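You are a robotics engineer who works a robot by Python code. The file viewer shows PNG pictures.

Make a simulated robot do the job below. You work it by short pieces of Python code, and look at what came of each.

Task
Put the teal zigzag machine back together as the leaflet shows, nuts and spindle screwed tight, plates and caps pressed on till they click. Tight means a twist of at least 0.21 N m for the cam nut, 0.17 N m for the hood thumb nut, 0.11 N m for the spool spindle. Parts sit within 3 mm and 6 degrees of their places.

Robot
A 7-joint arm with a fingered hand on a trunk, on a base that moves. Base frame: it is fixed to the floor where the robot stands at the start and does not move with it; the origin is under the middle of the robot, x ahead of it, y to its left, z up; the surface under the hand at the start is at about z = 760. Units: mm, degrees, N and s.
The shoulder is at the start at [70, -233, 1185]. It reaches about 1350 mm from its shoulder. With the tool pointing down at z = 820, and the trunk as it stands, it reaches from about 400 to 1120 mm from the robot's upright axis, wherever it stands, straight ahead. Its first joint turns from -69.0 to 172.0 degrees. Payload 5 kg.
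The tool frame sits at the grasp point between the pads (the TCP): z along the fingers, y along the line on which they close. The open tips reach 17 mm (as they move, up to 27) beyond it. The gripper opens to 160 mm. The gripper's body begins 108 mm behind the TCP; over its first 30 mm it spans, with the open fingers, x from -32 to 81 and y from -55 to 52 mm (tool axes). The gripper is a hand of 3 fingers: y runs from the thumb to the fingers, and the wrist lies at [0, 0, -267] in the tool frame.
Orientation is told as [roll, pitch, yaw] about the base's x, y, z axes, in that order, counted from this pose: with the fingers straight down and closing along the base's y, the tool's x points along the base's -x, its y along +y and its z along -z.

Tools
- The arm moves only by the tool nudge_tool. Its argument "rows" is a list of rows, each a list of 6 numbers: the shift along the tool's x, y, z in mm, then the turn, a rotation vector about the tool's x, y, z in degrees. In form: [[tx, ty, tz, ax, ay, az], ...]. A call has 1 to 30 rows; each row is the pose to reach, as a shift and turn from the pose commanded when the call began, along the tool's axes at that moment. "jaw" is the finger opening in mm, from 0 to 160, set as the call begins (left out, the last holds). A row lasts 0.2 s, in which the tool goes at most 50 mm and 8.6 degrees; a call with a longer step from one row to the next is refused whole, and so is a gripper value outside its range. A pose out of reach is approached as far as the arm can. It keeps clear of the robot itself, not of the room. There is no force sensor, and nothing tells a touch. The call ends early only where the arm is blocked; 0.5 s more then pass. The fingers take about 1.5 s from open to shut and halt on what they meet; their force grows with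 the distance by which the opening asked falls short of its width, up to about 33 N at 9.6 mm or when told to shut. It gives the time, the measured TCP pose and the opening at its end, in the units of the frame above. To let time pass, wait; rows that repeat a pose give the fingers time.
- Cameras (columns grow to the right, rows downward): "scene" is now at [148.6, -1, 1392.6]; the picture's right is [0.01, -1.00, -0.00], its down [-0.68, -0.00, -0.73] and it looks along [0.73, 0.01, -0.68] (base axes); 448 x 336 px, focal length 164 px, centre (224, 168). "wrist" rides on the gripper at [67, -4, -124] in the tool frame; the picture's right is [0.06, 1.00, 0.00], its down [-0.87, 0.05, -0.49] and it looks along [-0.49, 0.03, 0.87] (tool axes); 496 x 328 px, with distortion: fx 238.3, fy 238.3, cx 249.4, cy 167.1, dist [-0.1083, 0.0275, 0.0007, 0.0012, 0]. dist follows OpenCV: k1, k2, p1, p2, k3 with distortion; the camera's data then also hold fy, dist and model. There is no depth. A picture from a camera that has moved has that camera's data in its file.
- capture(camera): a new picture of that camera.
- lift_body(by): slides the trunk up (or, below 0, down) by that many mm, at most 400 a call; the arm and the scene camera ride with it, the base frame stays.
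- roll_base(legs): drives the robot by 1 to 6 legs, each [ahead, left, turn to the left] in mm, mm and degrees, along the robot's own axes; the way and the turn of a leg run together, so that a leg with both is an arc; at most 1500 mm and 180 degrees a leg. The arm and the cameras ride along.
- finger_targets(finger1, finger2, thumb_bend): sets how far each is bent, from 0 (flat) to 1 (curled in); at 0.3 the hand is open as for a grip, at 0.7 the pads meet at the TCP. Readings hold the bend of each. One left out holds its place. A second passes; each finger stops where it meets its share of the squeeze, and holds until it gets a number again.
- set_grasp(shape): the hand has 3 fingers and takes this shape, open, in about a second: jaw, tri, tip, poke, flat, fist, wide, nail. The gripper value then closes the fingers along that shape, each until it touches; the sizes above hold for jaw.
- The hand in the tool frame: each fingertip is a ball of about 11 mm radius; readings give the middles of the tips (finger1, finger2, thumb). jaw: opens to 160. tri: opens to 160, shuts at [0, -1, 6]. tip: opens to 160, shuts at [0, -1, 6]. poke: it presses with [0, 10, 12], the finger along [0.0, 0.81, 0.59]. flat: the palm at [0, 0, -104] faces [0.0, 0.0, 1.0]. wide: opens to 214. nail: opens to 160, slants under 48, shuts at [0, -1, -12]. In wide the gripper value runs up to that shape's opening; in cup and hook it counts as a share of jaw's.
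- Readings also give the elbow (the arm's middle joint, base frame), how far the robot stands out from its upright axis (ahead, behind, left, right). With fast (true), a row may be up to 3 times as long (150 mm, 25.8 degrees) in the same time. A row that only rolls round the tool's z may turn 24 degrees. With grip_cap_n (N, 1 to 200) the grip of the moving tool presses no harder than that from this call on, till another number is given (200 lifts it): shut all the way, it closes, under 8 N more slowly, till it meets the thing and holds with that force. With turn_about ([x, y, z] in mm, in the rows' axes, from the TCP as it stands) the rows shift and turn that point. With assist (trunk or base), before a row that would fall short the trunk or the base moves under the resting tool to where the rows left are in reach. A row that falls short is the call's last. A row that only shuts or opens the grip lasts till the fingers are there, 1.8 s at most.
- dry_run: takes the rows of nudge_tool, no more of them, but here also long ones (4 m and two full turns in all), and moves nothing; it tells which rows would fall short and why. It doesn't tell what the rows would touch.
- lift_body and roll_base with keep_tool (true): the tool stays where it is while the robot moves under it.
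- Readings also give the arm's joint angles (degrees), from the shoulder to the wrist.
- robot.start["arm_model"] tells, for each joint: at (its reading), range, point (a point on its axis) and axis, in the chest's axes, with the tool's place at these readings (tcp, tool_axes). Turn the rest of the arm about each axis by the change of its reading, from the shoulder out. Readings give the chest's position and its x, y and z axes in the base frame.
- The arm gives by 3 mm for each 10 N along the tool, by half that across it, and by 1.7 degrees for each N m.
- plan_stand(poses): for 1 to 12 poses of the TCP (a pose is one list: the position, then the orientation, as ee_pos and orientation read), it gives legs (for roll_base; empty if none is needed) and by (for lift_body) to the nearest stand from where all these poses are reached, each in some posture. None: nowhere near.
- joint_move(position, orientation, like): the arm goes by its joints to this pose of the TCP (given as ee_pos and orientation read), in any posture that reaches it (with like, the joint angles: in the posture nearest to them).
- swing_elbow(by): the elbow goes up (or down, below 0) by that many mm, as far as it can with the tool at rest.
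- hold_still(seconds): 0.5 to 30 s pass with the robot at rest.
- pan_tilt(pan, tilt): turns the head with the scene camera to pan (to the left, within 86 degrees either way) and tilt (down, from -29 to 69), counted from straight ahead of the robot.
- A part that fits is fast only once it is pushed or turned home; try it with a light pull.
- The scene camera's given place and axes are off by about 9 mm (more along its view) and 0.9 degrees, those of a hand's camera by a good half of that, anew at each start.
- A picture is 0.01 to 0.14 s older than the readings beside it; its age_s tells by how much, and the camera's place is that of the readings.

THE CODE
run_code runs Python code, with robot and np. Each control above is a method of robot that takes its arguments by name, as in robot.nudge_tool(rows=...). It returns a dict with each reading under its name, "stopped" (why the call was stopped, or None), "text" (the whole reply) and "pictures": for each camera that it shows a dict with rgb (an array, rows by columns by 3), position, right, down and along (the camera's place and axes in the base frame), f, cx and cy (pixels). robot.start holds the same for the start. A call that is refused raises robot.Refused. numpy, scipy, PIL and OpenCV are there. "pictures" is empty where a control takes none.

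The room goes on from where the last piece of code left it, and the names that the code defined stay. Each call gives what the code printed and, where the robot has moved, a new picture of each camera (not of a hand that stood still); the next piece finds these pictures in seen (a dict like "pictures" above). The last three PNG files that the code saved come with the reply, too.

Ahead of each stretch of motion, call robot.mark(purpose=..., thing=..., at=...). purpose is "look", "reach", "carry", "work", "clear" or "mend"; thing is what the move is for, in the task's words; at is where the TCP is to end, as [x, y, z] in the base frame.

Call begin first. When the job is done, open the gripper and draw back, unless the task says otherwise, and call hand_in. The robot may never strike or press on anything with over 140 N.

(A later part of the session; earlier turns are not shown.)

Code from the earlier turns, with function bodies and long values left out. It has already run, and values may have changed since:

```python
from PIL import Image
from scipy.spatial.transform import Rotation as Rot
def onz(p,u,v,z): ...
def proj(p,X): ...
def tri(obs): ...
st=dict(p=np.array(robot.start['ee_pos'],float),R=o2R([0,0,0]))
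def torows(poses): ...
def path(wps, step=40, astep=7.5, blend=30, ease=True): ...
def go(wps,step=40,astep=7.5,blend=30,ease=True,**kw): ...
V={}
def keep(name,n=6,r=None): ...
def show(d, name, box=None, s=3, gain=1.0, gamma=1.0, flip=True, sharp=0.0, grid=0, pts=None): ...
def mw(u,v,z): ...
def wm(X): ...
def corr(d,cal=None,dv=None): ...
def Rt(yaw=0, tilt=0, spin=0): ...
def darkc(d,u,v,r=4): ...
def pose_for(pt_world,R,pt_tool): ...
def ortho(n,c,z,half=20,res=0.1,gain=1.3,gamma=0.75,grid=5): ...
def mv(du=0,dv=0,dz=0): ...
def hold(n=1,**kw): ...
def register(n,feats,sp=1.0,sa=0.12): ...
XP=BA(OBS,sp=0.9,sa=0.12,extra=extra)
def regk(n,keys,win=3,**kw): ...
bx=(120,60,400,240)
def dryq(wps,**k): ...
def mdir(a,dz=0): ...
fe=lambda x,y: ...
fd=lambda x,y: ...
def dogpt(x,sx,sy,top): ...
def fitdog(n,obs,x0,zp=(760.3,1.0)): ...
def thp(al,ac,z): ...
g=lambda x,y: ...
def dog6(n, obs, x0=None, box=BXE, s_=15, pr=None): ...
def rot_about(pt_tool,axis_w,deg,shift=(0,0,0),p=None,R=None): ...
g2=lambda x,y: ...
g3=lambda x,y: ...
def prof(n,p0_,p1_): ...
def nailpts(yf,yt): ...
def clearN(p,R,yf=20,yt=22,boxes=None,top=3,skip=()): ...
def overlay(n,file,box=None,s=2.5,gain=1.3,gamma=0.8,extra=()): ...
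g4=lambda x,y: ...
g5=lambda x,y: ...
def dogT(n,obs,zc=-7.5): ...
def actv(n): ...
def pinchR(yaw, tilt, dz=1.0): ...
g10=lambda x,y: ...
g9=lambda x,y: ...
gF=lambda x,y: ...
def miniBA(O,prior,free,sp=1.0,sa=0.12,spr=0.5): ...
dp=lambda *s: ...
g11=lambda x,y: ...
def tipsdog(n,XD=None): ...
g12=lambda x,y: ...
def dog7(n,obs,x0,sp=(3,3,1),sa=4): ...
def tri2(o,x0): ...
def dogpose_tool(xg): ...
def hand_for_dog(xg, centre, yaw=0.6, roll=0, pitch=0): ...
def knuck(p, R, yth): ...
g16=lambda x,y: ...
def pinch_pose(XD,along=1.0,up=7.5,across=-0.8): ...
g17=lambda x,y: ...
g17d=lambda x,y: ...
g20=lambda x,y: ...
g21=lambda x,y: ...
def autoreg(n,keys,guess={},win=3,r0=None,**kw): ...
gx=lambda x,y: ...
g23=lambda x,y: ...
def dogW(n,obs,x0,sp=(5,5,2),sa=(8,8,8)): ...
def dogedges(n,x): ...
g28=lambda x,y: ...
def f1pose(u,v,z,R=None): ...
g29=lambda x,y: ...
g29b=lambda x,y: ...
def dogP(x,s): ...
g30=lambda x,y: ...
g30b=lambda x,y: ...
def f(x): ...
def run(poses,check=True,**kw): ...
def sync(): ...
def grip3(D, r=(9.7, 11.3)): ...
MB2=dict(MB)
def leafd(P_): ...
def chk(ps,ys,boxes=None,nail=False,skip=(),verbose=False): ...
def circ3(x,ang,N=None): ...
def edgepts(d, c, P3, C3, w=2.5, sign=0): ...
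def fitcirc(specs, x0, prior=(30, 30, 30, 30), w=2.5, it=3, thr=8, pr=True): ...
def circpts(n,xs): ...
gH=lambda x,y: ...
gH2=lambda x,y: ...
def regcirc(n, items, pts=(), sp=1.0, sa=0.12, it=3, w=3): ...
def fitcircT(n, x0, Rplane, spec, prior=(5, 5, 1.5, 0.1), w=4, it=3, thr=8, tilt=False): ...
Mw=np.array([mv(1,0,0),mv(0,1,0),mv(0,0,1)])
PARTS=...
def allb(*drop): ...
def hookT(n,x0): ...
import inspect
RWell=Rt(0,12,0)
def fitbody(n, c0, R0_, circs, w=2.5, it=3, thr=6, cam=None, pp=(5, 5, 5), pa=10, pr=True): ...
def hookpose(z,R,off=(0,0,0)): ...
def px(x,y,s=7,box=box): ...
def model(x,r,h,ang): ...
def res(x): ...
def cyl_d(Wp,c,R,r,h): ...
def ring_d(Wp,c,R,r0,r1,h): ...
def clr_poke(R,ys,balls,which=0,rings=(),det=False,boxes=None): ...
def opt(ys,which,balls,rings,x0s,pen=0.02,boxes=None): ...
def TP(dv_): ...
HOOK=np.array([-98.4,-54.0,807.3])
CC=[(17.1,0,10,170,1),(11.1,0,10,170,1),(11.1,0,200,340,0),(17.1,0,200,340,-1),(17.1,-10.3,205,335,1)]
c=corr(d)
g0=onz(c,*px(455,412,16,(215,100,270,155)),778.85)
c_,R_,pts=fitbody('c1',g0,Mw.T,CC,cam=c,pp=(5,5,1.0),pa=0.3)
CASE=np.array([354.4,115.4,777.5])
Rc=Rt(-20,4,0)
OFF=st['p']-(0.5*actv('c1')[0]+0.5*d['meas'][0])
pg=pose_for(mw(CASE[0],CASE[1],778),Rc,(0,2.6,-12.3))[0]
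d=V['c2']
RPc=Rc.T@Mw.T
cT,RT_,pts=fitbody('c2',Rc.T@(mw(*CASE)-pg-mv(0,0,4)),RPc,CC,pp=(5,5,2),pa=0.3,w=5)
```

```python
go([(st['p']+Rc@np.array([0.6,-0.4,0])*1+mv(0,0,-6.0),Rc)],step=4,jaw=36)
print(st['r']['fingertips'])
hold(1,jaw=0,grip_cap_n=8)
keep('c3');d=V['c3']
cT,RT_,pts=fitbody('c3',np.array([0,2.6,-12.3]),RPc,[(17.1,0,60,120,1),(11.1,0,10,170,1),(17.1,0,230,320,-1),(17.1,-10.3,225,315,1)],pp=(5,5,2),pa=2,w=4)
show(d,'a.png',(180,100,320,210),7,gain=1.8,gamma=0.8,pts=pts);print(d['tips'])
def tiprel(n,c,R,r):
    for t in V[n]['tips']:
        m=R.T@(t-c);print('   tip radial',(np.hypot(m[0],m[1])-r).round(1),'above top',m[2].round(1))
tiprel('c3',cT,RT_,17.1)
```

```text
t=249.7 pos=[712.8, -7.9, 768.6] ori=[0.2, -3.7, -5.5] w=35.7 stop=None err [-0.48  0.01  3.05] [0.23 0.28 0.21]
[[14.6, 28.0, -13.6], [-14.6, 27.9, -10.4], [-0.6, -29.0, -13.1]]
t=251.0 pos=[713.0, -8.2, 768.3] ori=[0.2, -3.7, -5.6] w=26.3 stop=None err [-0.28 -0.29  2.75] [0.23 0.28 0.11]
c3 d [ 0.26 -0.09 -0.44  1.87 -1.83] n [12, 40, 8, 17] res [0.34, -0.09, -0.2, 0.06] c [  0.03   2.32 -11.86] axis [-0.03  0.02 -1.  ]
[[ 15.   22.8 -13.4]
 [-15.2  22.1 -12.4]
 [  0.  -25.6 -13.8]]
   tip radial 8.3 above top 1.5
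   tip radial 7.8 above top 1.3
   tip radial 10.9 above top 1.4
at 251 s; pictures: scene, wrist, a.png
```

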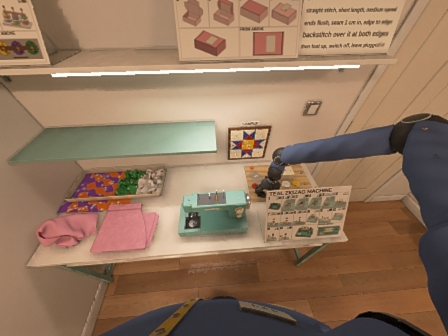

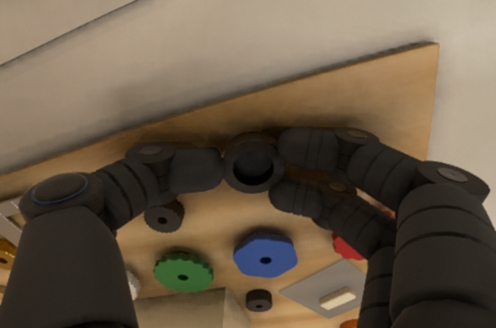

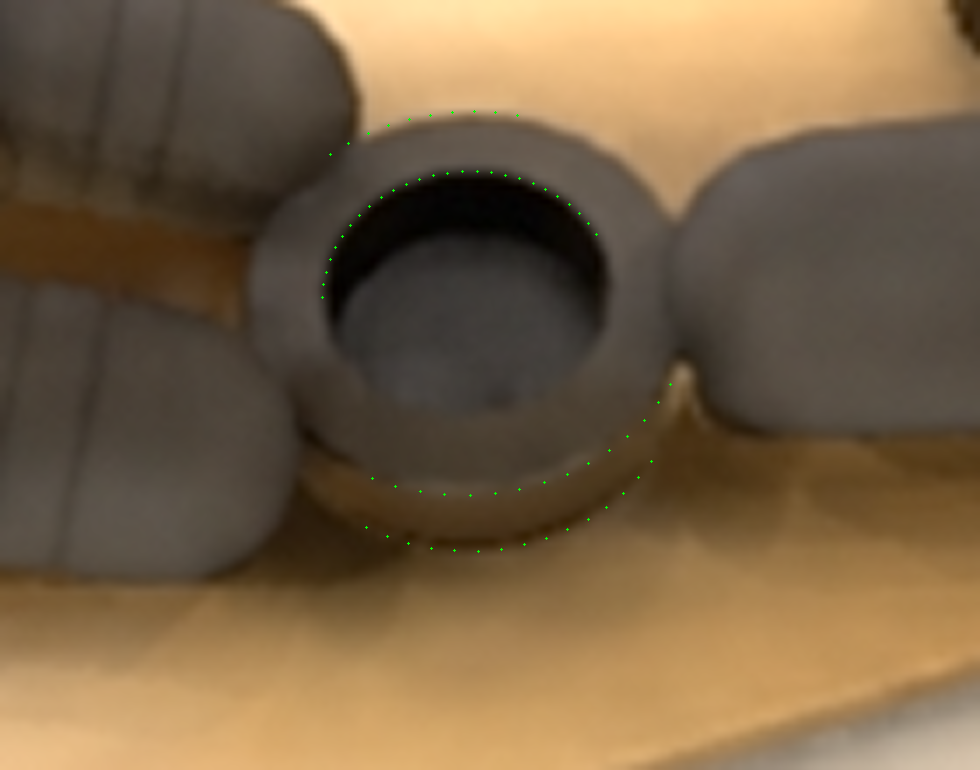

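```python
robot.mark(purpose='carry',thing='bobbin case',at=list(mw(-98.4,-52,820)))
p0=st['p'].copy()
run([(p0+mv(0,0,z),Rc) for z in (4,10,18,28)])
keep('c4');d=V['c4']
CC2=[(17.1,0,60,120,1),(11.1,0,10,170,1),(17.1,0,230,320,-1),(17.1,-10.3,225,315,1)]
cT,RT_,pts=fitbody('c4',cT,RT_,CC2,pp=(5,5,2),pa=3,w=4)
show(d,'a.png',(180,100,320,210),7,gain=1.8,gamma=0.8,pts=pts);print(d['tips']);tiprel('c4',cT,RT_,17.1)
```

```text
t=252.2 pos=[711.3, -8.5, 794.1] ori=[0.1, -4.0, -5.5] w=23.4 stop=None err [-1.98 -0.59  0.55] [ 0.1  -0.01  0.21]
c4 d [ 0.19  0.17 -0.66 -3.89  0.09] n [11, 40, 2, 21] res [0.03, 0.02, 0.68, -0.06] c [ -0.17   2.19 -11.2 ] axis [-0.09  0.04 -0.99]
[[ 15.4  22.8 -12.1]
 [-14.8  21.  -10.7]
 [  0.5 -23.7 -13.9]]
   tip radial 8.7 above top 0.3
   tip radial 6.7 above top 1.6
   tip radial 8.9 above top 1.6
at 252 s; pictures: scene, wrist, a.png
```

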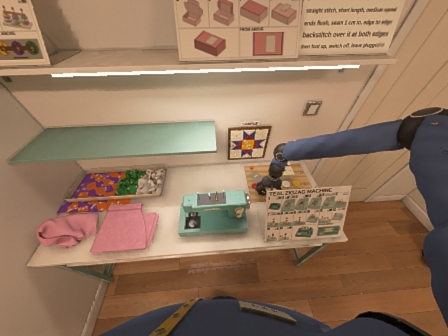

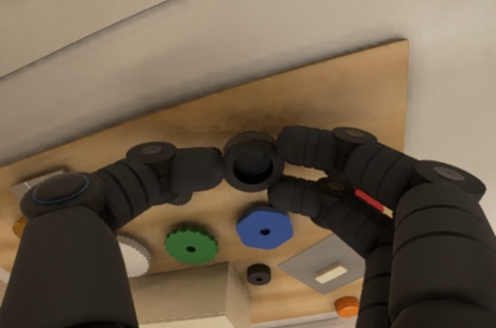

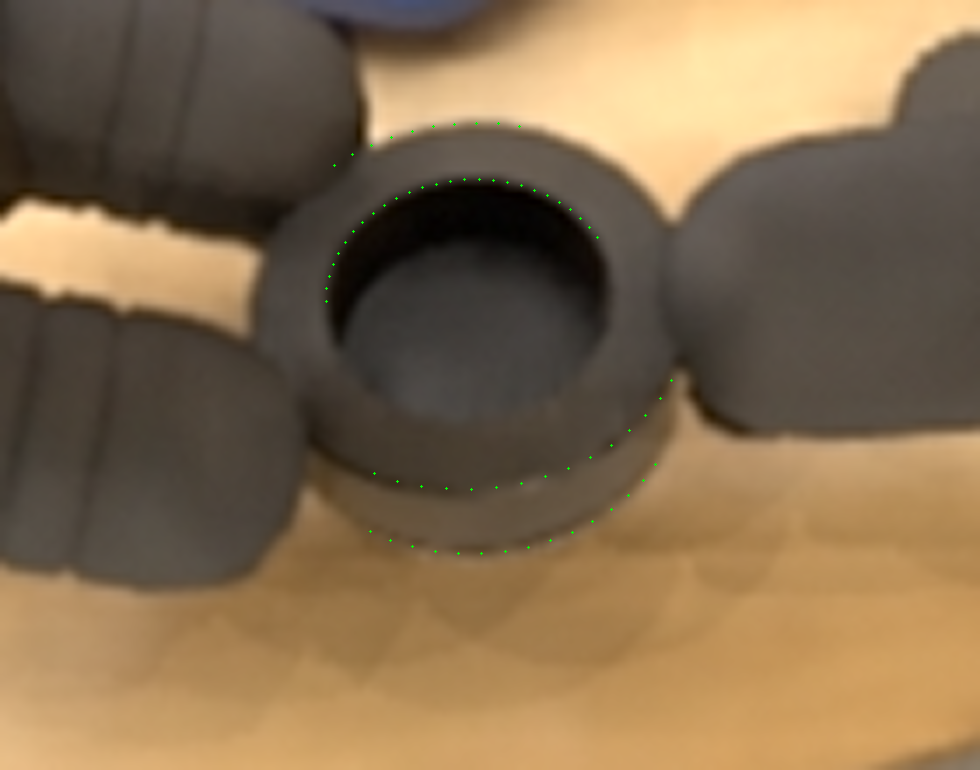

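```python
Rh=Rt(0,14,0)
def partpose(R,ct_,Rt_,h,tgt,z):
    o=Mw@R@(ct_-h*Rt_[:,2]);return mw(tgt[0]-o[0],tgt[1]-o[1],z)
pf=partpose(Rh,cT,RT_,8,(-98.5,-53.8),818);print(wm(pf))
for z in (822,820,818,817): print(z,clearN(partpose(Rh,cT,RT_,8,(-98.5,-53.8),z),Rh,22,24,boxes=MB2,top=4),clearN(partpose(Rh,cT,RT_,8,(-98.5,-53.8),z),Rh,30,32,boxes=MB2,top=2))
W1=[(mw(345,118,880),Rt(-15,5,0)),(mw(290,125,975),Rt(-8,8,0)),(mw(205,55,1018),RWell),(mw(180,-90,1015),RWell),(mw(-40,-120,925),Rh),(mw(-98,-76,872),Rh),(pf+mv(0,-3,12),Rh)]
ps=path(W1,step=38);chk(ps,(22,22,24),boxes=allb('case'),nail=True)
run(ps);keep('c5');overlay('c5','a.png')
```

```text
[-96.64 -52.47 818.  ]
822 [(4.1, 'bedR', 'th0'), (4.2, 'bedL', 'f10'), (4.9, 'ledR', 'th0'), (5.0, 'ledL', 'f10')] [(1.8, 'bedR', 'th0'), (2.0, 'bedL', 'f10')]
820 [(2.1, 'bedR', 'th0'), (2.4, 'bedL', 'f11'), (3.1, 'ledL', 'f10'), (3.1, 'ledR', 'th0')] [(-0.1, 'bedR', 'th0'), (0.1, 'bedL', 'f10')]
818 [(0.2, 'bedR', 'th0'), (0.4, 'bedL', 'f11'), (1.1, 'ledR', 'th0'), (1.2, 'ledL', 'f10')] [(-2.0, 'bedR', 'th0'), (-1.9, 'bedL', 'f10')]
817 [(-0.8, 'bedR', 'th0'), (-0.6, 'bedL', 'f11'), (0.1, 'ledR', 'th0'), (0.3, 'ledL', 'f10')] [(-2.9, 'bedL', 'f10'), (-2.9, 'bedR', 'th0')]
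24 rows [(9.7, 'arm', 'palm', 23), (11.7, 'bedR', 'th0', 23), (11.8, 'bedL', 'f10', 23), (12.5, 'ledR', 'th0', 23), (12.7, 'ledF', 'f10', 23), (12.8, 'ledL', 'f10', 23), (14.0, 'bedF', 'f10', 23)]
t=257.4 pos=[434.7, 387.4, 831.1] ori=[0.1, -14.0, 14.1] w=24.7 stop=None err [-0.12 -0.87  1.1 ] [ 0.09  0.02 -0.18]
at 257 s; pictures: scene, wrist, a.png
```

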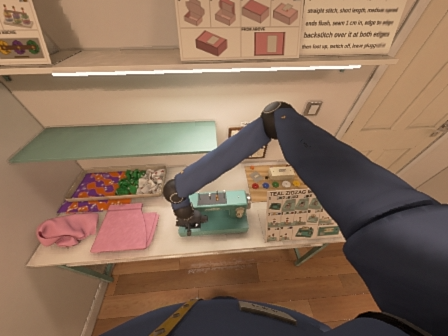

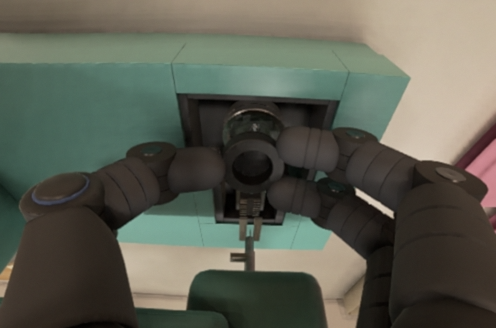

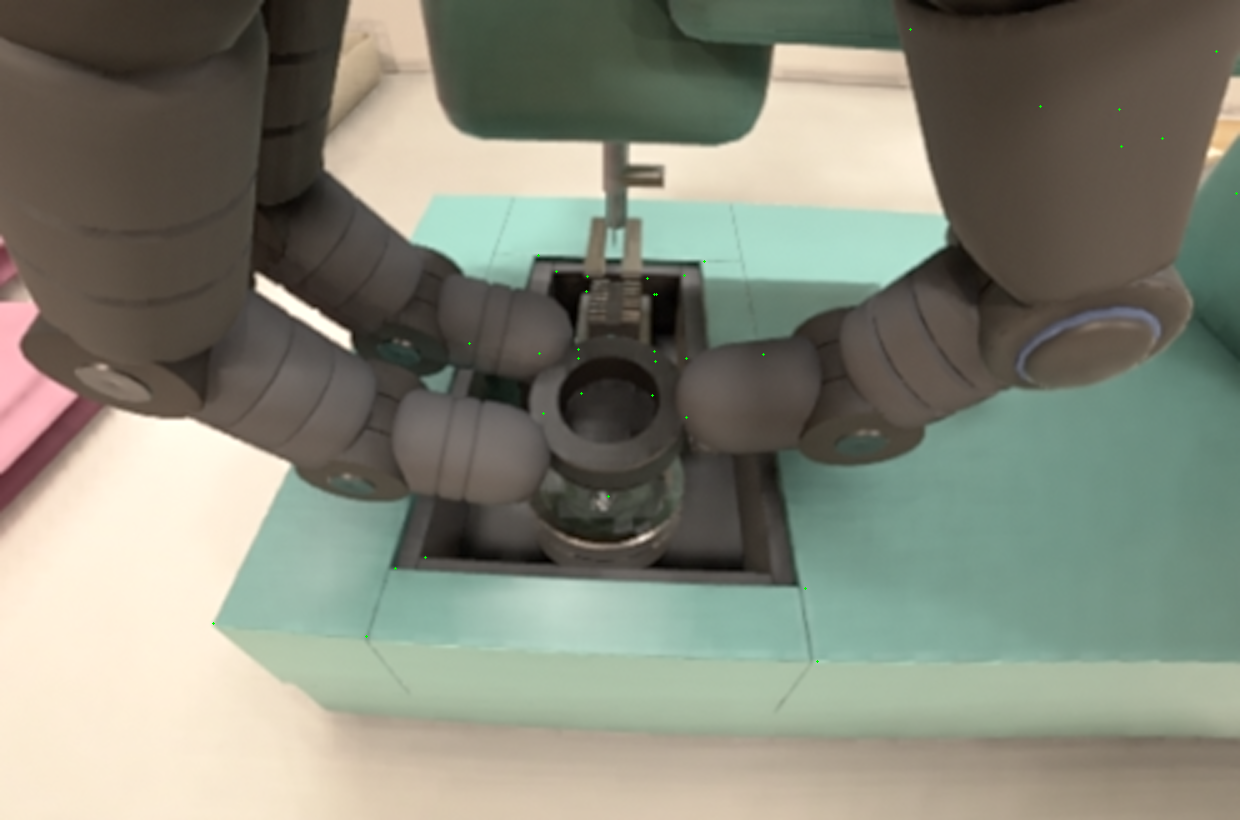

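```python
regk('c5',['wFL','wFR','nBR','seamR','seamL','bedFL','lBL'])
d=V['c5'];c=corr(d);pa,Ra=actv('c5');print('act',wm(pa).round(2),'cmd',wm(st['p']).round(2),'meas',wm(d['meas'][0]).round(2))
RPh=Rh.T@Mw.T
Rstart=RPh@Rot.from_rotvec([9,0,0],degrees=True).as_matrix();print(Rstart[:,2],RT_[:,2])
CC3=[(17.1,0,65,125,0),(11.1,0,0,180,1),(11.1,0,190,350,0),(17.1,0,250,340,-1),(17.1,-10.3,245,320,0)]
c5,R5,pts=fitbody('c5',cT,Rstart,CC3,pp=(3,3,2),pa=3,w=2.5,thr=4);tiprel('c5',c5,R5,17.1)
print('case top',wm(pa+Ra@c5).round(2),'bottom',wm(pa+Ra@(c5-10.3*R5[:,2])).round(2),'axis',(Mw@Ra@R5[:,2]).round(3))
hk=circpts('c5',[[-98.5,-54.2,807.3,20.7],[-98.5,-54.2,807.3,17.5],[-98.5,-54.2,800.6,4.15]])
show(d,'a.png',(200,90,300,205),9,gain=2.2,gamma=0.8,pts=np.vstack([pts,hk]))
```

```text
c5 dv [ 0.38 -0.84  0.78 -0.02  0.17 -0.06] res [-1.4 -0.3 -0.2 -0.4 -0.5 -0.2 -0.1  0.8  1.8  2.8  0.2  0.1  0.4 -1.3]
act [-95.59 -55.69 830.13] cmd [-96.64 -55.47 830.  ] meas [-95.82 -55.8  831.1 ]
[-0.09 -0.   -1.  ] [-0.09  0.04 -0.99]
c5 d [ 0.22 -0.01  0.26  2.58 -0.73] n [14, 45, 40, 23, 18] res [-0.03, 0.05, 0.29, -0.23, -0.14] c [ -0.19   1.97 -11.46] axis [-0.04  0.01 -1.  ]
   tip radial 8.9 above top 1.1
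   tip radial 6.7 above top 1.6
   tip radial 10.4 above top 1.9
case top [-97.58 -58.21 841.31] bottom [-97.43 -56.2  831.21] axis [-0.01 -0.2   0.98]
at 257 s; pictures: a.png
```

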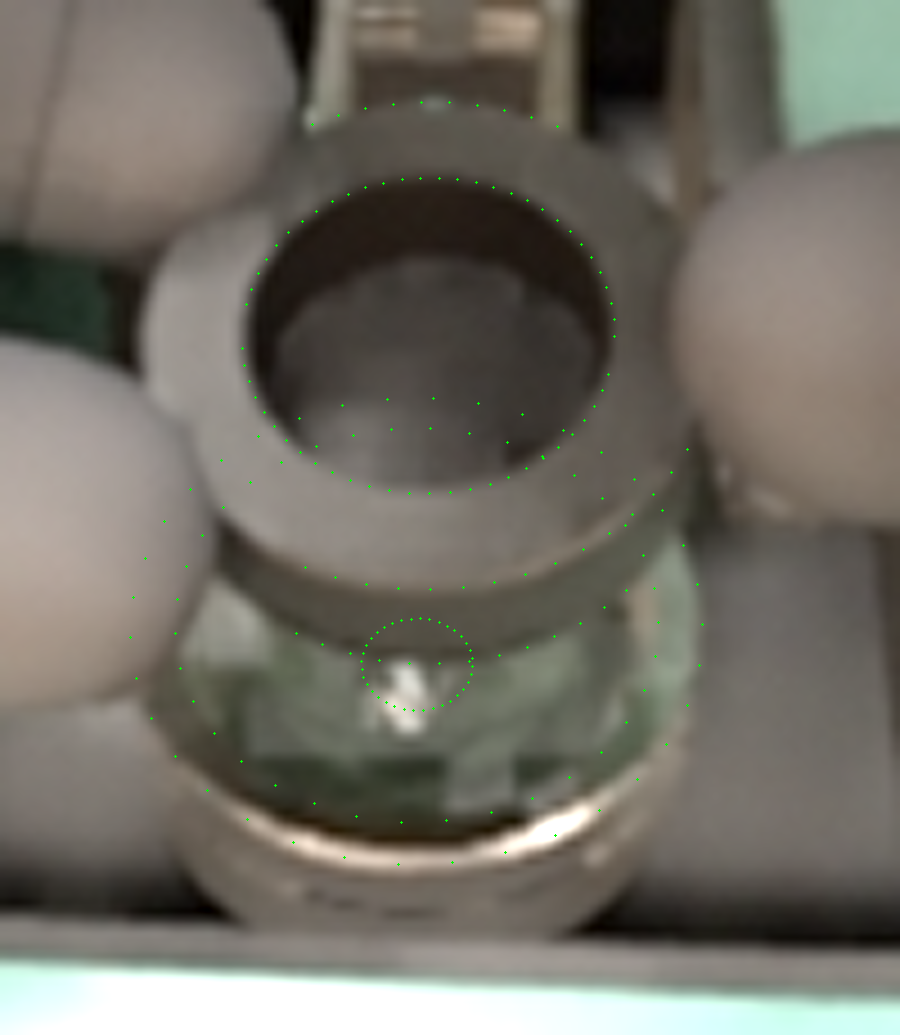

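```python
p0=st['p'].copy();pf=p0+mv(-0.95,2.9,-10)
run([(p0+mv(-0.6,2.0,-3),Rh),(p0+mv(-0.95,2.9,-7.5),Rh),(pf,Rh)])
keep('c6');regk('c6',['wFL','wFR','nBR','seamR','bedFL','lBL'])
d=V['c6'];pa,Ra=actv('c6');print('act',wm(pa).round(2),'cmd',wm(st['p']).round(2),'meas',wm(d['meas'][0]).round(2))
c6,R6,pts=fitbody('c6',c5,R5,CC3,pp=(3,3,1),pa=2,w=2.5,thr=4);tiprel('c6',c6,R6,17.1)
print('case top',wm(pa+Ra@c6).round(2),'bottom',wm(pa+Ra@(c6-10.3*R6[:,2])).round(2),'axis',(Mw@Ra@R6[:,2]).round(3))
hk=circpts('c6',[[-98.5,-54.2,807.3,20.7],[-98.5,-54.2,807.3,17.5]])
show(d,'a.png',(200,90,300,205),9,gain=2.2,gamma=0.8,pts=np.vstack([pts,hk]))
```

```text
t=258.9 pos=[438.0, 389.8, 821.0] ori=[0.2, -14.1, 14.1] w=24.1 stop=None err [ 0.6  -0.11  1.  ] [ 0.21 -0.05 -0.15]
c6 dv [ 0.66 -0.58  0.24  0.    0.04  0.01] res [-1.3 -0.3 -0.  -0.5 -0.3  0.1 -0.   1.2  0.5  0.4  0.9 -0.4]
act [-96.94 -53.09 820.11] cmd [-97.59 -52.57 820.  ] meas [-97.33 -52.01 821.  ]
c6 d [-0.04  0.21 -0.34 -0.67  0.02] n [15, 45, 40, 22, 15] res [0.27, -0.04, 0.24, -0.33, -0.23] c [ -0.38   2.   -11.11] axis [-0.05  0.01 -1.  ]
   tip radial 9.0 above top 1.2
   tip radial 6.5 above top 2.1
   tip radial 10.4 above top 2.2
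case top [-98.93 -55.37 830.99] bottom [-98.82 -53.44 820.87] axis [-0.01 -0.19  0.98]
at 259 s; pictures: scene, wrist, a.png
```

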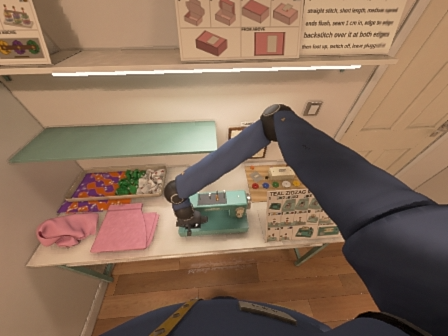

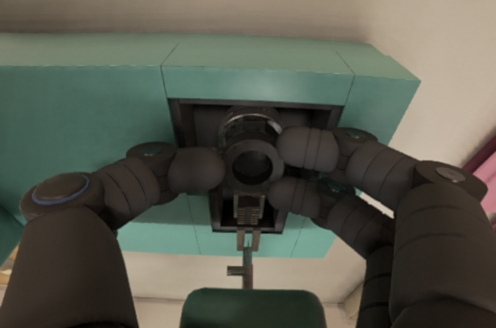

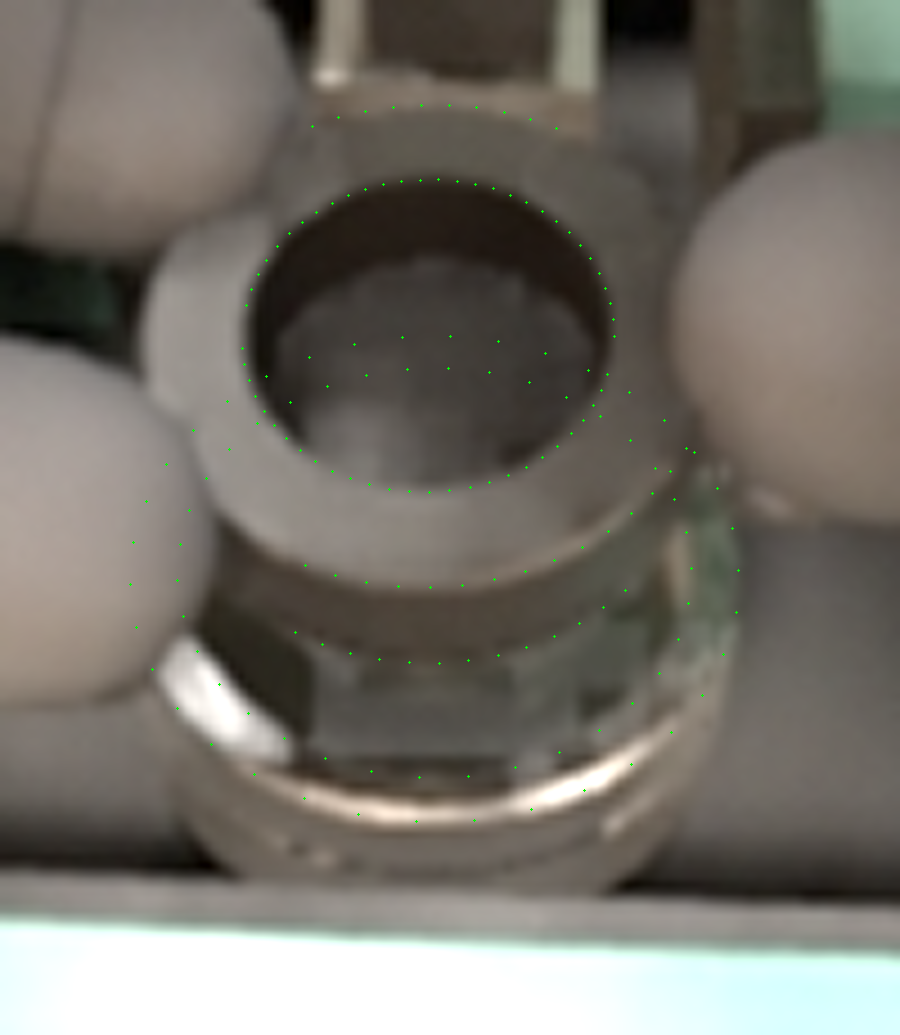

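```python
hold(1,jaw=40)
keep('c7');d=V['c7'];regk('c7',['wFL','wFR','nBR','seamR','bedFL','lBL']);print(d['tips'])
hk=circpts('c7',[[-98.5,-54.2,807.3,20.7],[-98.5,-54.2,810.9,17.1],[-98.5,-54.2,810.9,11.1]])
show(d,'a.png',(200,90,300,190),10,gain=2.4,gamma=0.8,pts=hk)
```

```text
t=260.2 pos=[437.9, 389.8, 821.0] ori=[0.2, -14.1, 14.1] w=38.8 stop=None err [ 0.5  -0.11  1.  ] [ 0.21 -0.05 -0.15]
c7 dv [ 0.74 -0.7   0.27 -0.01  0.05 -0.  ] res [-1.2 -0.3  0.2 -0.5 -0.3  0.2 -0.2  1.4  0.7  0.5  0.3 -5.7]
[[ 15.   31.7 -11.4]
 [-14.7  31.4 -10.9]
 [ -0.2 -31.9 -14.3]]
at 260 s; pictures: scene, wrist, a.png
```

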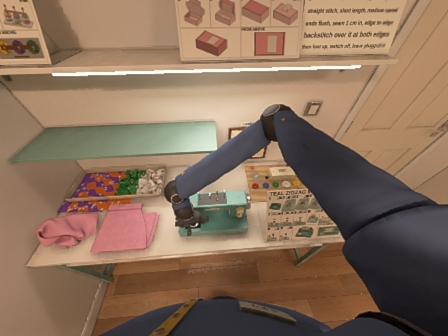

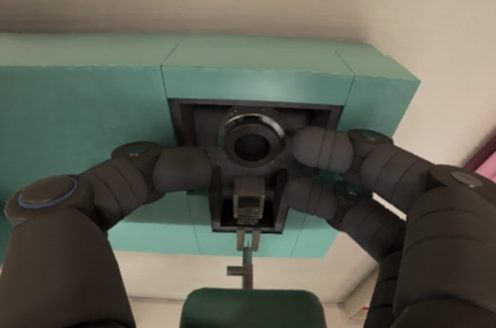

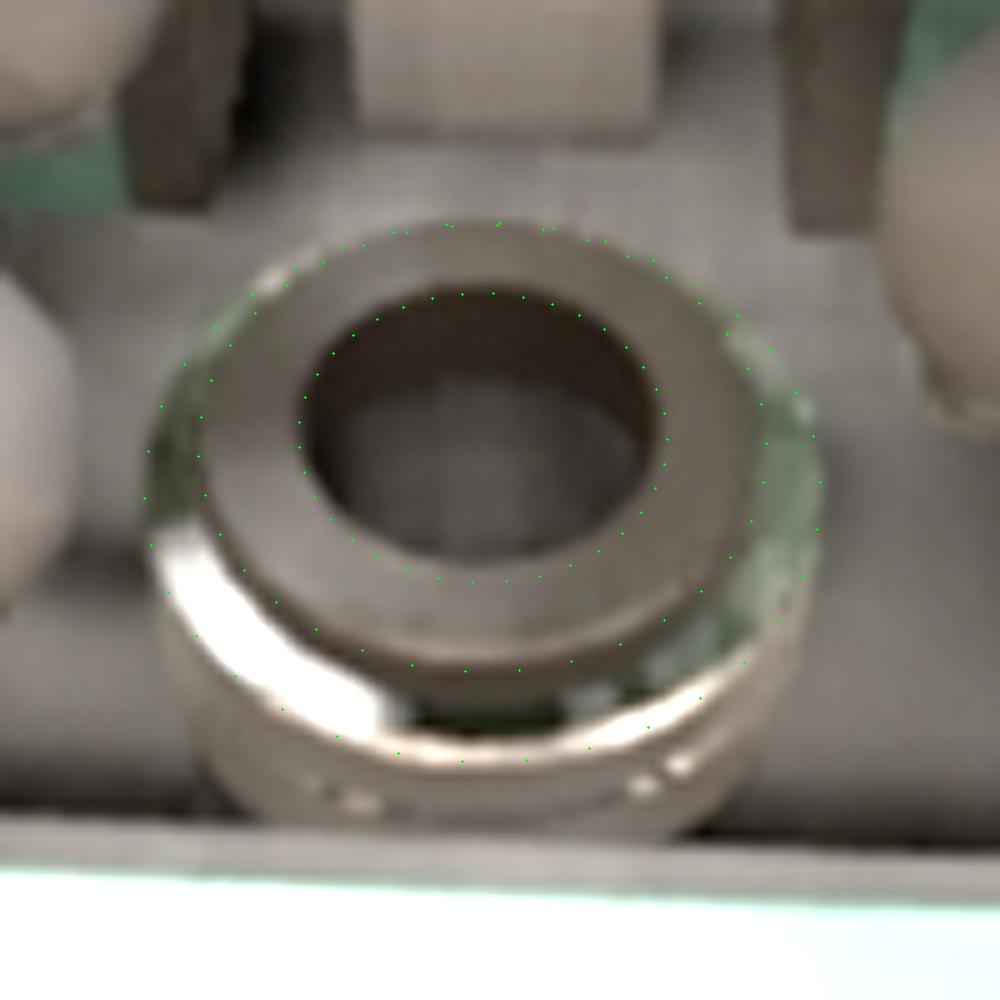

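```python
c=corr(V['c7'])
c_,R_,pts=fitbody('c7',mw(-98.5,-54,811.3),Mw.T,[(16.85,0,40,140,0),(10.85,0,0,360,1),(16.85,0,200,340,-1)],cam=c,pp=(3,3,2),pa=3,thr=4);print('case in hook',wm(c_).round(2),(Mw@R_[:,2]).round(3))
for n,d in V.items():
    c=corr(d);X=mw(617,103,775);dd=X-c['position']
    if dd@c['along']>0.6*np.linalg.norm(dd):
        uv=proj(c,X)[0]
        if 0<uv[0]<496 and 0<uv[1]<328: print(n,uv.round(0),round(np.linalg.norm(dd)),wm(c['position']).round(0))
```

```text
c7 d [-0.24  0.28  0.06  0.25  0.48] n [25, 90, 35] res [0.3, -0.0, -0.21] c [436.   390.74 811.36] axis [-0.   -0.01  1.  ]
case in hook [-98.74 -53.72 811.36] [ 0.01 -0.    1.  ]
W0 [ 54. 112.] 717 [ 131.   50. 1300.]
m0 [ 78. 146.] 645 [ 210. -103. 1232.]
LA [132. 167.] 472 [ 413. -265.  989.]
LB [232. 145.] 423 [ 594. -237. 1025.]
b1 [58. 61.] 390 [ 378.  176. 1074.]
c0 [ 20. 195.] 799 [ -17. -104. 1215.]
at 260 s; pictures: none, as the robot has not moved
```

```python
Image.fromarray(ortho('b1',(590,130),777,half=(110,65),res=0.2,grid=10)).save('a.png')
Image.fromarray(ortho('W0',(590,130),777,half=(110,65),res=0.2,grid=10)).save('b.png')
show(V['b1'],'c.png',(0,0,200,160),6,gain=1.3,gamma=0.8)
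```

```text
at 260 s; pictures: a.png, b.png, c.png
```

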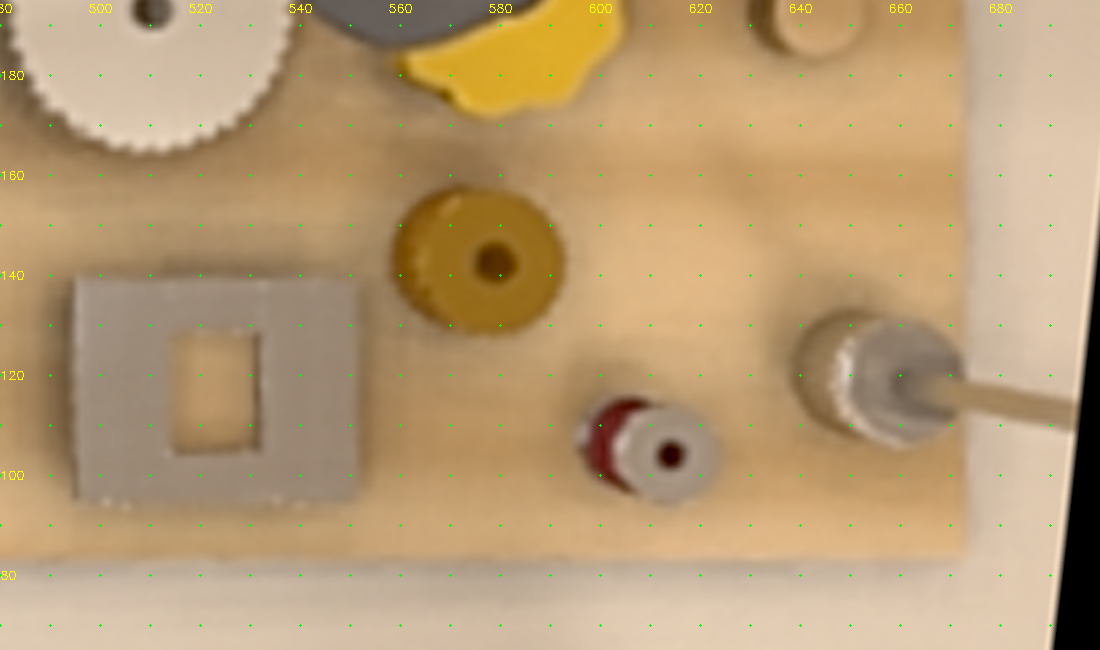

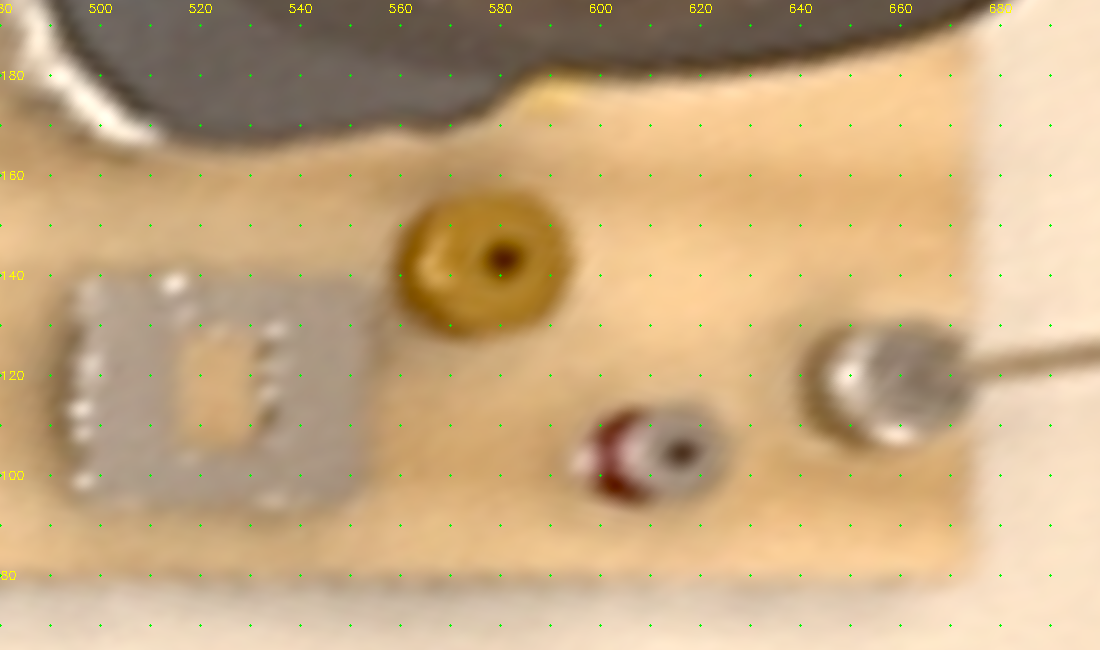

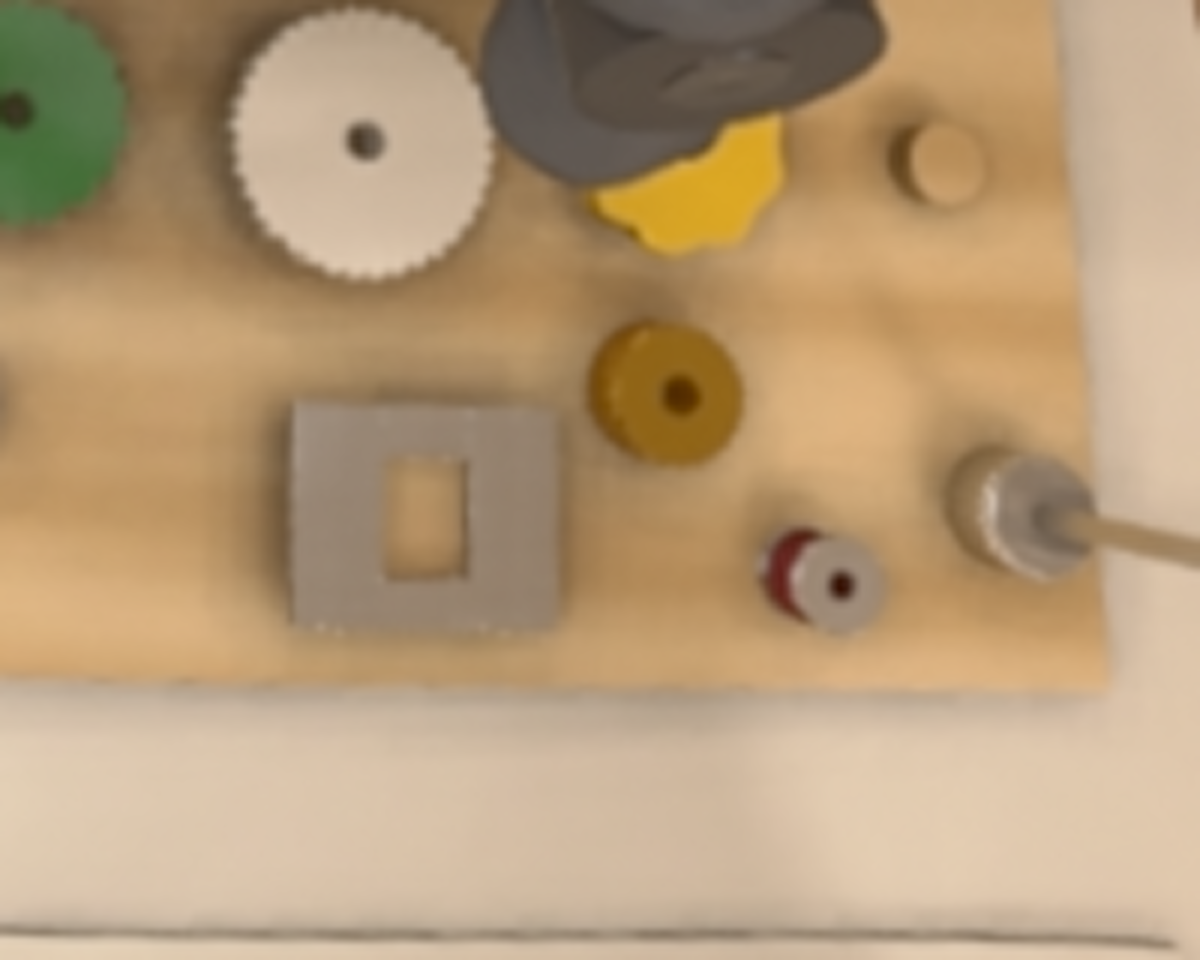

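```python
ims=[]
for n in ['W0','m0','c0','c1']:
    c=corr(V[n]);P_=np.array([proj(c,mw(657,119,z))[0] for z in range(770,881,10)])
    ce=P_.mean(0);print(n,ce.round())
    show(V[n],n+'.png',(ce[0]-45,ce[1]-35,ce[0]+45,ce[1]+35),8,gain=1.3,gamma=0.8,pts=P_)
    if n!='c1': ims.append(Image.open(n+'.png'))
W_=sum(i.width for i in ims);im=Image.new('RGB',(W_,560));x=0
for i in ims: im.paste(i,(x,0));x+=i.width
im.save('a.png')
import os
for n in ['W0','m0','c0','c1']: os.remove(n+'.png')
```

```text
W0 [ 27. 129.]
m0 [ 51. 166.]
c0 [ -7. 216.]
c1 [-132.  237.]
at 260 s; pictures: a.png
```

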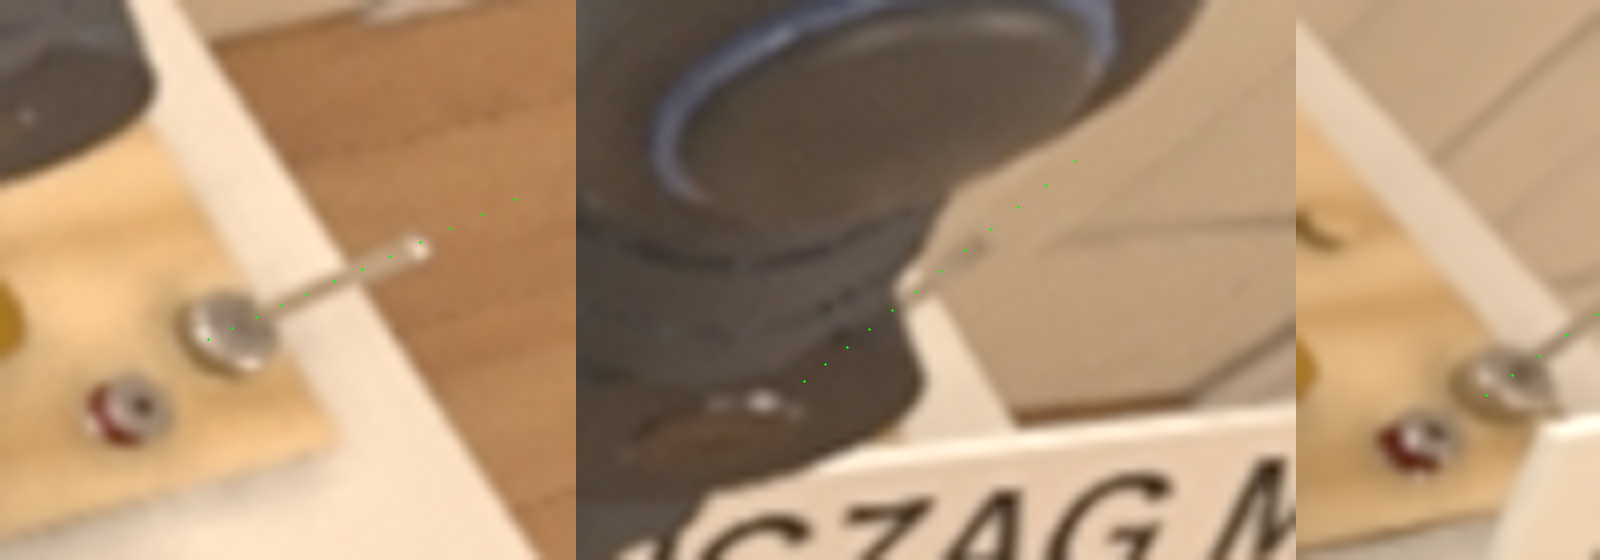

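```python
PARTS.pop('case',None);PARTS['hookin']=((-119,-75,792),(-78,-33,811.5))
PARTS['spindle']=((644,106,766),(670,132,783));PARTS['spindle2']=((653,115,766),(661,123,853));PARTS['brass']=((562,128,766),(592,158,780));PARTS['bob']=((602,94,766),(623,115,780))
BOB=np.array([612.5,104,779.5]);Rb=Rt(70,4,0)
pg=pose_for(mw(BOB[0],BOB[1],780),Rb,(0,3.7,-12.3))[0];print(wm(pg),clearN(pg,Rb,25,27,boxes=allb('bob','board','table'),top=4))
W2=[(st['p']+mv(0,-5,18),None),(mw(-95,-80,875),Rh),(mw(-30,-120,930),RWell),(mw(175,-90,1015),RWell),(mw(205,60,1020),Rt(5,8,0)),(mw(330,140,970),Rt(25,4,0)),(mw(580,118,895),Rb),(pg+mv(0,0,55),Rb)]
ps=path(W2,step=44);chk(ps,(32,32,33),boxes=allb(),nail=True)
print(robot.dry_run(rows=torows(ps[:30]))['text'][:100])
```

```text
[612.96 107.77 767.73] [(8.0, 'spindle', 'th0'), (16.1, 'peg', 'th1'), (16.7, 'spindle2', 'palm'), (19.0, 'brass', 'th0')]
25 rows [(14.6, 'arm', 'palm', 0), (18.0, 'head', 'f20', 0), (20.0, 'spindle2', 'th0', 24), (20.5, 'bedL', 'f10', 0), (21.0, 'bedR', 'th0', 0), (21.2, 'bedF', 'f10', 0), (21.4, 'ledL', 'f10', 0)]
every row is in reach
fingertips at the last pose, as now bent (base frame): [[735.0, -272.0, 834.0]
at 260 s; pictures: scene, wrist
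```

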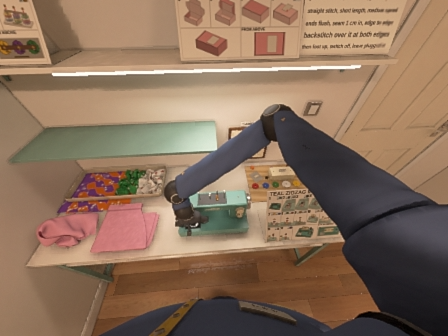

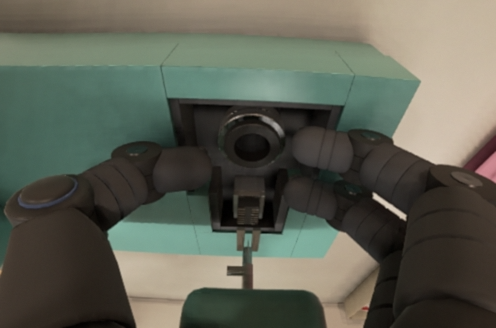

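```python
robot.mark(purpose='clear',thing='bobbin case',at=list(ps[1][0]))
robot.mark(purpose='reach',thing='bobbin',at=list(pg))
run(ps,jaw=30)
keep('b2');overlay('b2','a.png');print(st['r']['joint angles'],st['r']['fingertips'])
```

```text
t=265.7 pos=[766.9, -257.6, 822.1] ori=[0.0, -4.0, 84.1] w=29.8 stop=None err [-1.37  1.42 -0.63] [-0.  -0.  -0.2]
[88.0, 54.9, -125.2, 85.2, -50.2, 4.1, -42.8] [[15.4, 25.8, -10.2], [-15.1, 25.2, -11.6], [0.0, -26.6, -13.1]]
at 266 s; pictures: scene, wrist, a.png
```

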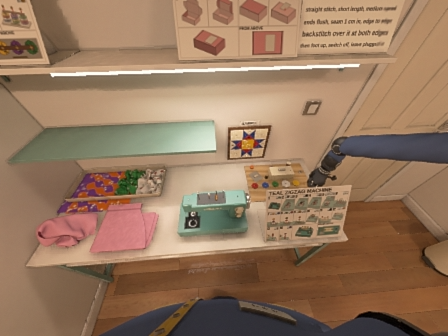

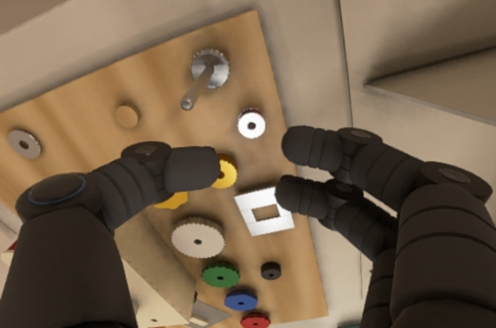

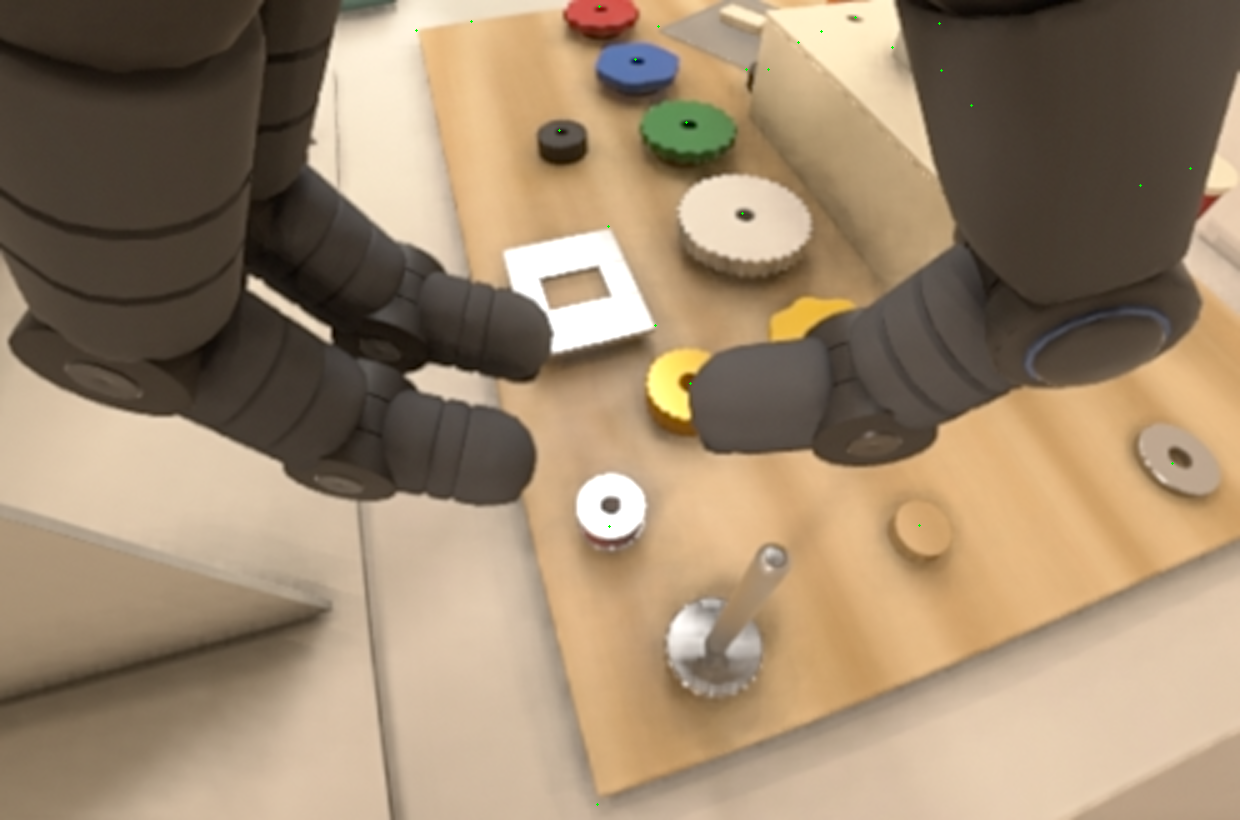

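```python
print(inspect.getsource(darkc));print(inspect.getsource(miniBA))
d=V['b2'];d['dv']=np.zeros(6);c=corr(d)
def px2(x,y,s=2.5): return px(x,y,s,(0,0,496,328))
obs={'red':px2(601,9),'blue':px2(637,62),'green':px2(689,124),'gear':px2(745,214),'nut1':px2(562,130)}
register('b2',[(XP[k],darkc(d,*v,r=3)) for k,v in obs.items()])
c=corr(d)
def tri(obs):
    A=np.zeros((3,3));b=np.zeros(3)
    for n,uv in obs.items():
        c=corr(V[n]);r=onz(c,*uv,700)-c['position'];r/=np.linalg.norm(r);M=np.eye(3)-np.outer(r,r);A+=M;b+=M@c['position']
    X=np.linalg.solve(A,b);print(wm(X).round(1),[(proj(corr(V[n]),X)[0]-uv).round(1).tolist() for n,uv in obs.items()]);return X
uvb=darkc(d,*px2(611,504),r=4)
bx=(0,0,200,160)
tri({'b2':uvb,'b1':darkc(V['b1'],*px(841,584,6,bx),r=3)})
tri({'b2':px2(653,327),'b1':px(556,409,6,bx)})
tri({'b2':px2(611,230),'b1':px(295,403,6,bx)})
tri({'b2':px2(504,248),'b1':px(293,627,6,bx)})
show(d,'a.png',(170,40,310,240),6,gain=1.0,gamma=1.0)
```

```text
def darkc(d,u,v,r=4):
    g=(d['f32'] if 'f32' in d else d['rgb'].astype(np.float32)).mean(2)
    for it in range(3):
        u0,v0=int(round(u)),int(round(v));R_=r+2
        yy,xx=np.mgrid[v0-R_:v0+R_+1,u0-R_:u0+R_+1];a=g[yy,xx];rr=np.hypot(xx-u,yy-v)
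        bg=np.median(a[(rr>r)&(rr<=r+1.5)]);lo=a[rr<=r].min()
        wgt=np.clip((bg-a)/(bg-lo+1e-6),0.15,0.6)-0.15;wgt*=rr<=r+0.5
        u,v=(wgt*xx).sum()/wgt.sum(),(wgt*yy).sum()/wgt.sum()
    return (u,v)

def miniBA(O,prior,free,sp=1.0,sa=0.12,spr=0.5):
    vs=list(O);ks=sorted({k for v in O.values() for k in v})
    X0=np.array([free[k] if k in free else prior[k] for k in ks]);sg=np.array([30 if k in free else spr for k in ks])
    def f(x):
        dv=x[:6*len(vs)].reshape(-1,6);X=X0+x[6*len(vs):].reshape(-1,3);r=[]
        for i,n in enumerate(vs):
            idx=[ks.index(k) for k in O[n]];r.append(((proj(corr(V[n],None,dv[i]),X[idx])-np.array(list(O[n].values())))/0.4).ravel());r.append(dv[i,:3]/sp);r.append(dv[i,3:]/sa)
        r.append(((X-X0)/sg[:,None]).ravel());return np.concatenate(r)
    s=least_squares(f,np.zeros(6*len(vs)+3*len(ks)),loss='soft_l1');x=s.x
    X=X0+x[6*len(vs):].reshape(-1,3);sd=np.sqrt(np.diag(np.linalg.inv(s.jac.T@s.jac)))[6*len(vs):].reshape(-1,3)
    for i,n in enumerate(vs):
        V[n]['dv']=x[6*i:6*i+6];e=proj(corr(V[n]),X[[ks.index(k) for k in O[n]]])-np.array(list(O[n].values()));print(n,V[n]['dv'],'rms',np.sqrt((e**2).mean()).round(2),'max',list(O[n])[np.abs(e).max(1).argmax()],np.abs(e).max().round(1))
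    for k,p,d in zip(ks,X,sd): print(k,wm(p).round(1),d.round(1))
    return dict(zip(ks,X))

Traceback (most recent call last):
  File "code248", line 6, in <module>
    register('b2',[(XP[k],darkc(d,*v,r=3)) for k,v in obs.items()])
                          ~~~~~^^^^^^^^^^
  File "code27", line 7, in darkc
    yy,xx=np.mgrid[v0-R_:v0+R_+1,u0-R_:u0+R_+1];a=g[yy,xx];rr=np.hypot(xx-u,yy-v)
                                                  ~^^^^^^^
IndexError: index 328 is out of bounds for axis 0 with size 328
at 266 s; pictures: none, as the robot has not moved
```

```python
register('b2',[(XP[k],darkc(d,*v,r=3) if k!='red' else v) for k,v in obs.items()])
c=corr(d)
def tri(obs):
    A=np.zeros((3,3));b=np.zeros(3)
    for n,uv in obs.items():
        c=corr(V[n]);r=onz(c,*uv,700)-c['position'];r/=np.linalg.norm(r);M=np.eye(3)-np.outer(r,r);A+=M;b+=M@c['position']
    X=np.linalg.solve(A,b);print(wm(X).round(1),[(proj(corr(V[n]),X)[0]-uv).round(1).tolist() for n,uv in obs.items()]);return X
uvb=darkc(d,*px2(611,504),r=4)
bx=(0,0,200,160)
Xb=tri({'b2':uvb,'b1':darkc(V['b1'],*px(841,584,6,bx),r=3)})
tri({'b2':px2(653,327),'b1':px(556,409,6,bx)})
tri({'b2':px2(611,230),'b1':px(295,403,6,bx)})
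tri({'b2':px2(504,248),'b1':px(293,627,6,bx)})
x=fitcirc({'b2':(0,360,-1)},[*wm(Xb),10.3],prior=(5,5,0.3,3))
pa,Ra=actv('b2');print('act',wm(pa).round(2),'cmd',wm(st['p']).round(2),'meas',wm(d['meas'][0]).round(2))
show(d,'a.png',(170,40,310,240),6,gain=1.0,gamma=1.0,pts=circpts('b2',[x]))
```

```text
b2 dv [-0.95  0.07  0.32  0.11  0.03  0.03] res [ 0.1  0.2 -0.2  0.1  0.3  0.3  0.1 -0.3 -0.1 -0.2]
[612.1 104.3 779.4] [[-0.5, 0.0], [0.1, -0.3]]
[550.4 138.8 778.2] [[-0.6, 0.0], [0.1, -0.4]]
[495.1 139.2 777.5] [[0.0, 0.0], [-0.0, 0.0]]
[494.7  95.  779.1] [[-0.1, -0.0], [0.0, -0.1]]
circle [611.94 103.92 779.42  10.07] D=20.1 n [72] rms px 0.16
act [611.64 105.92 823.21] cmd [612.96 107.77 822.73] meas [611.25 106.79 822.1 ]
at 266 s; pictures: a.png
```

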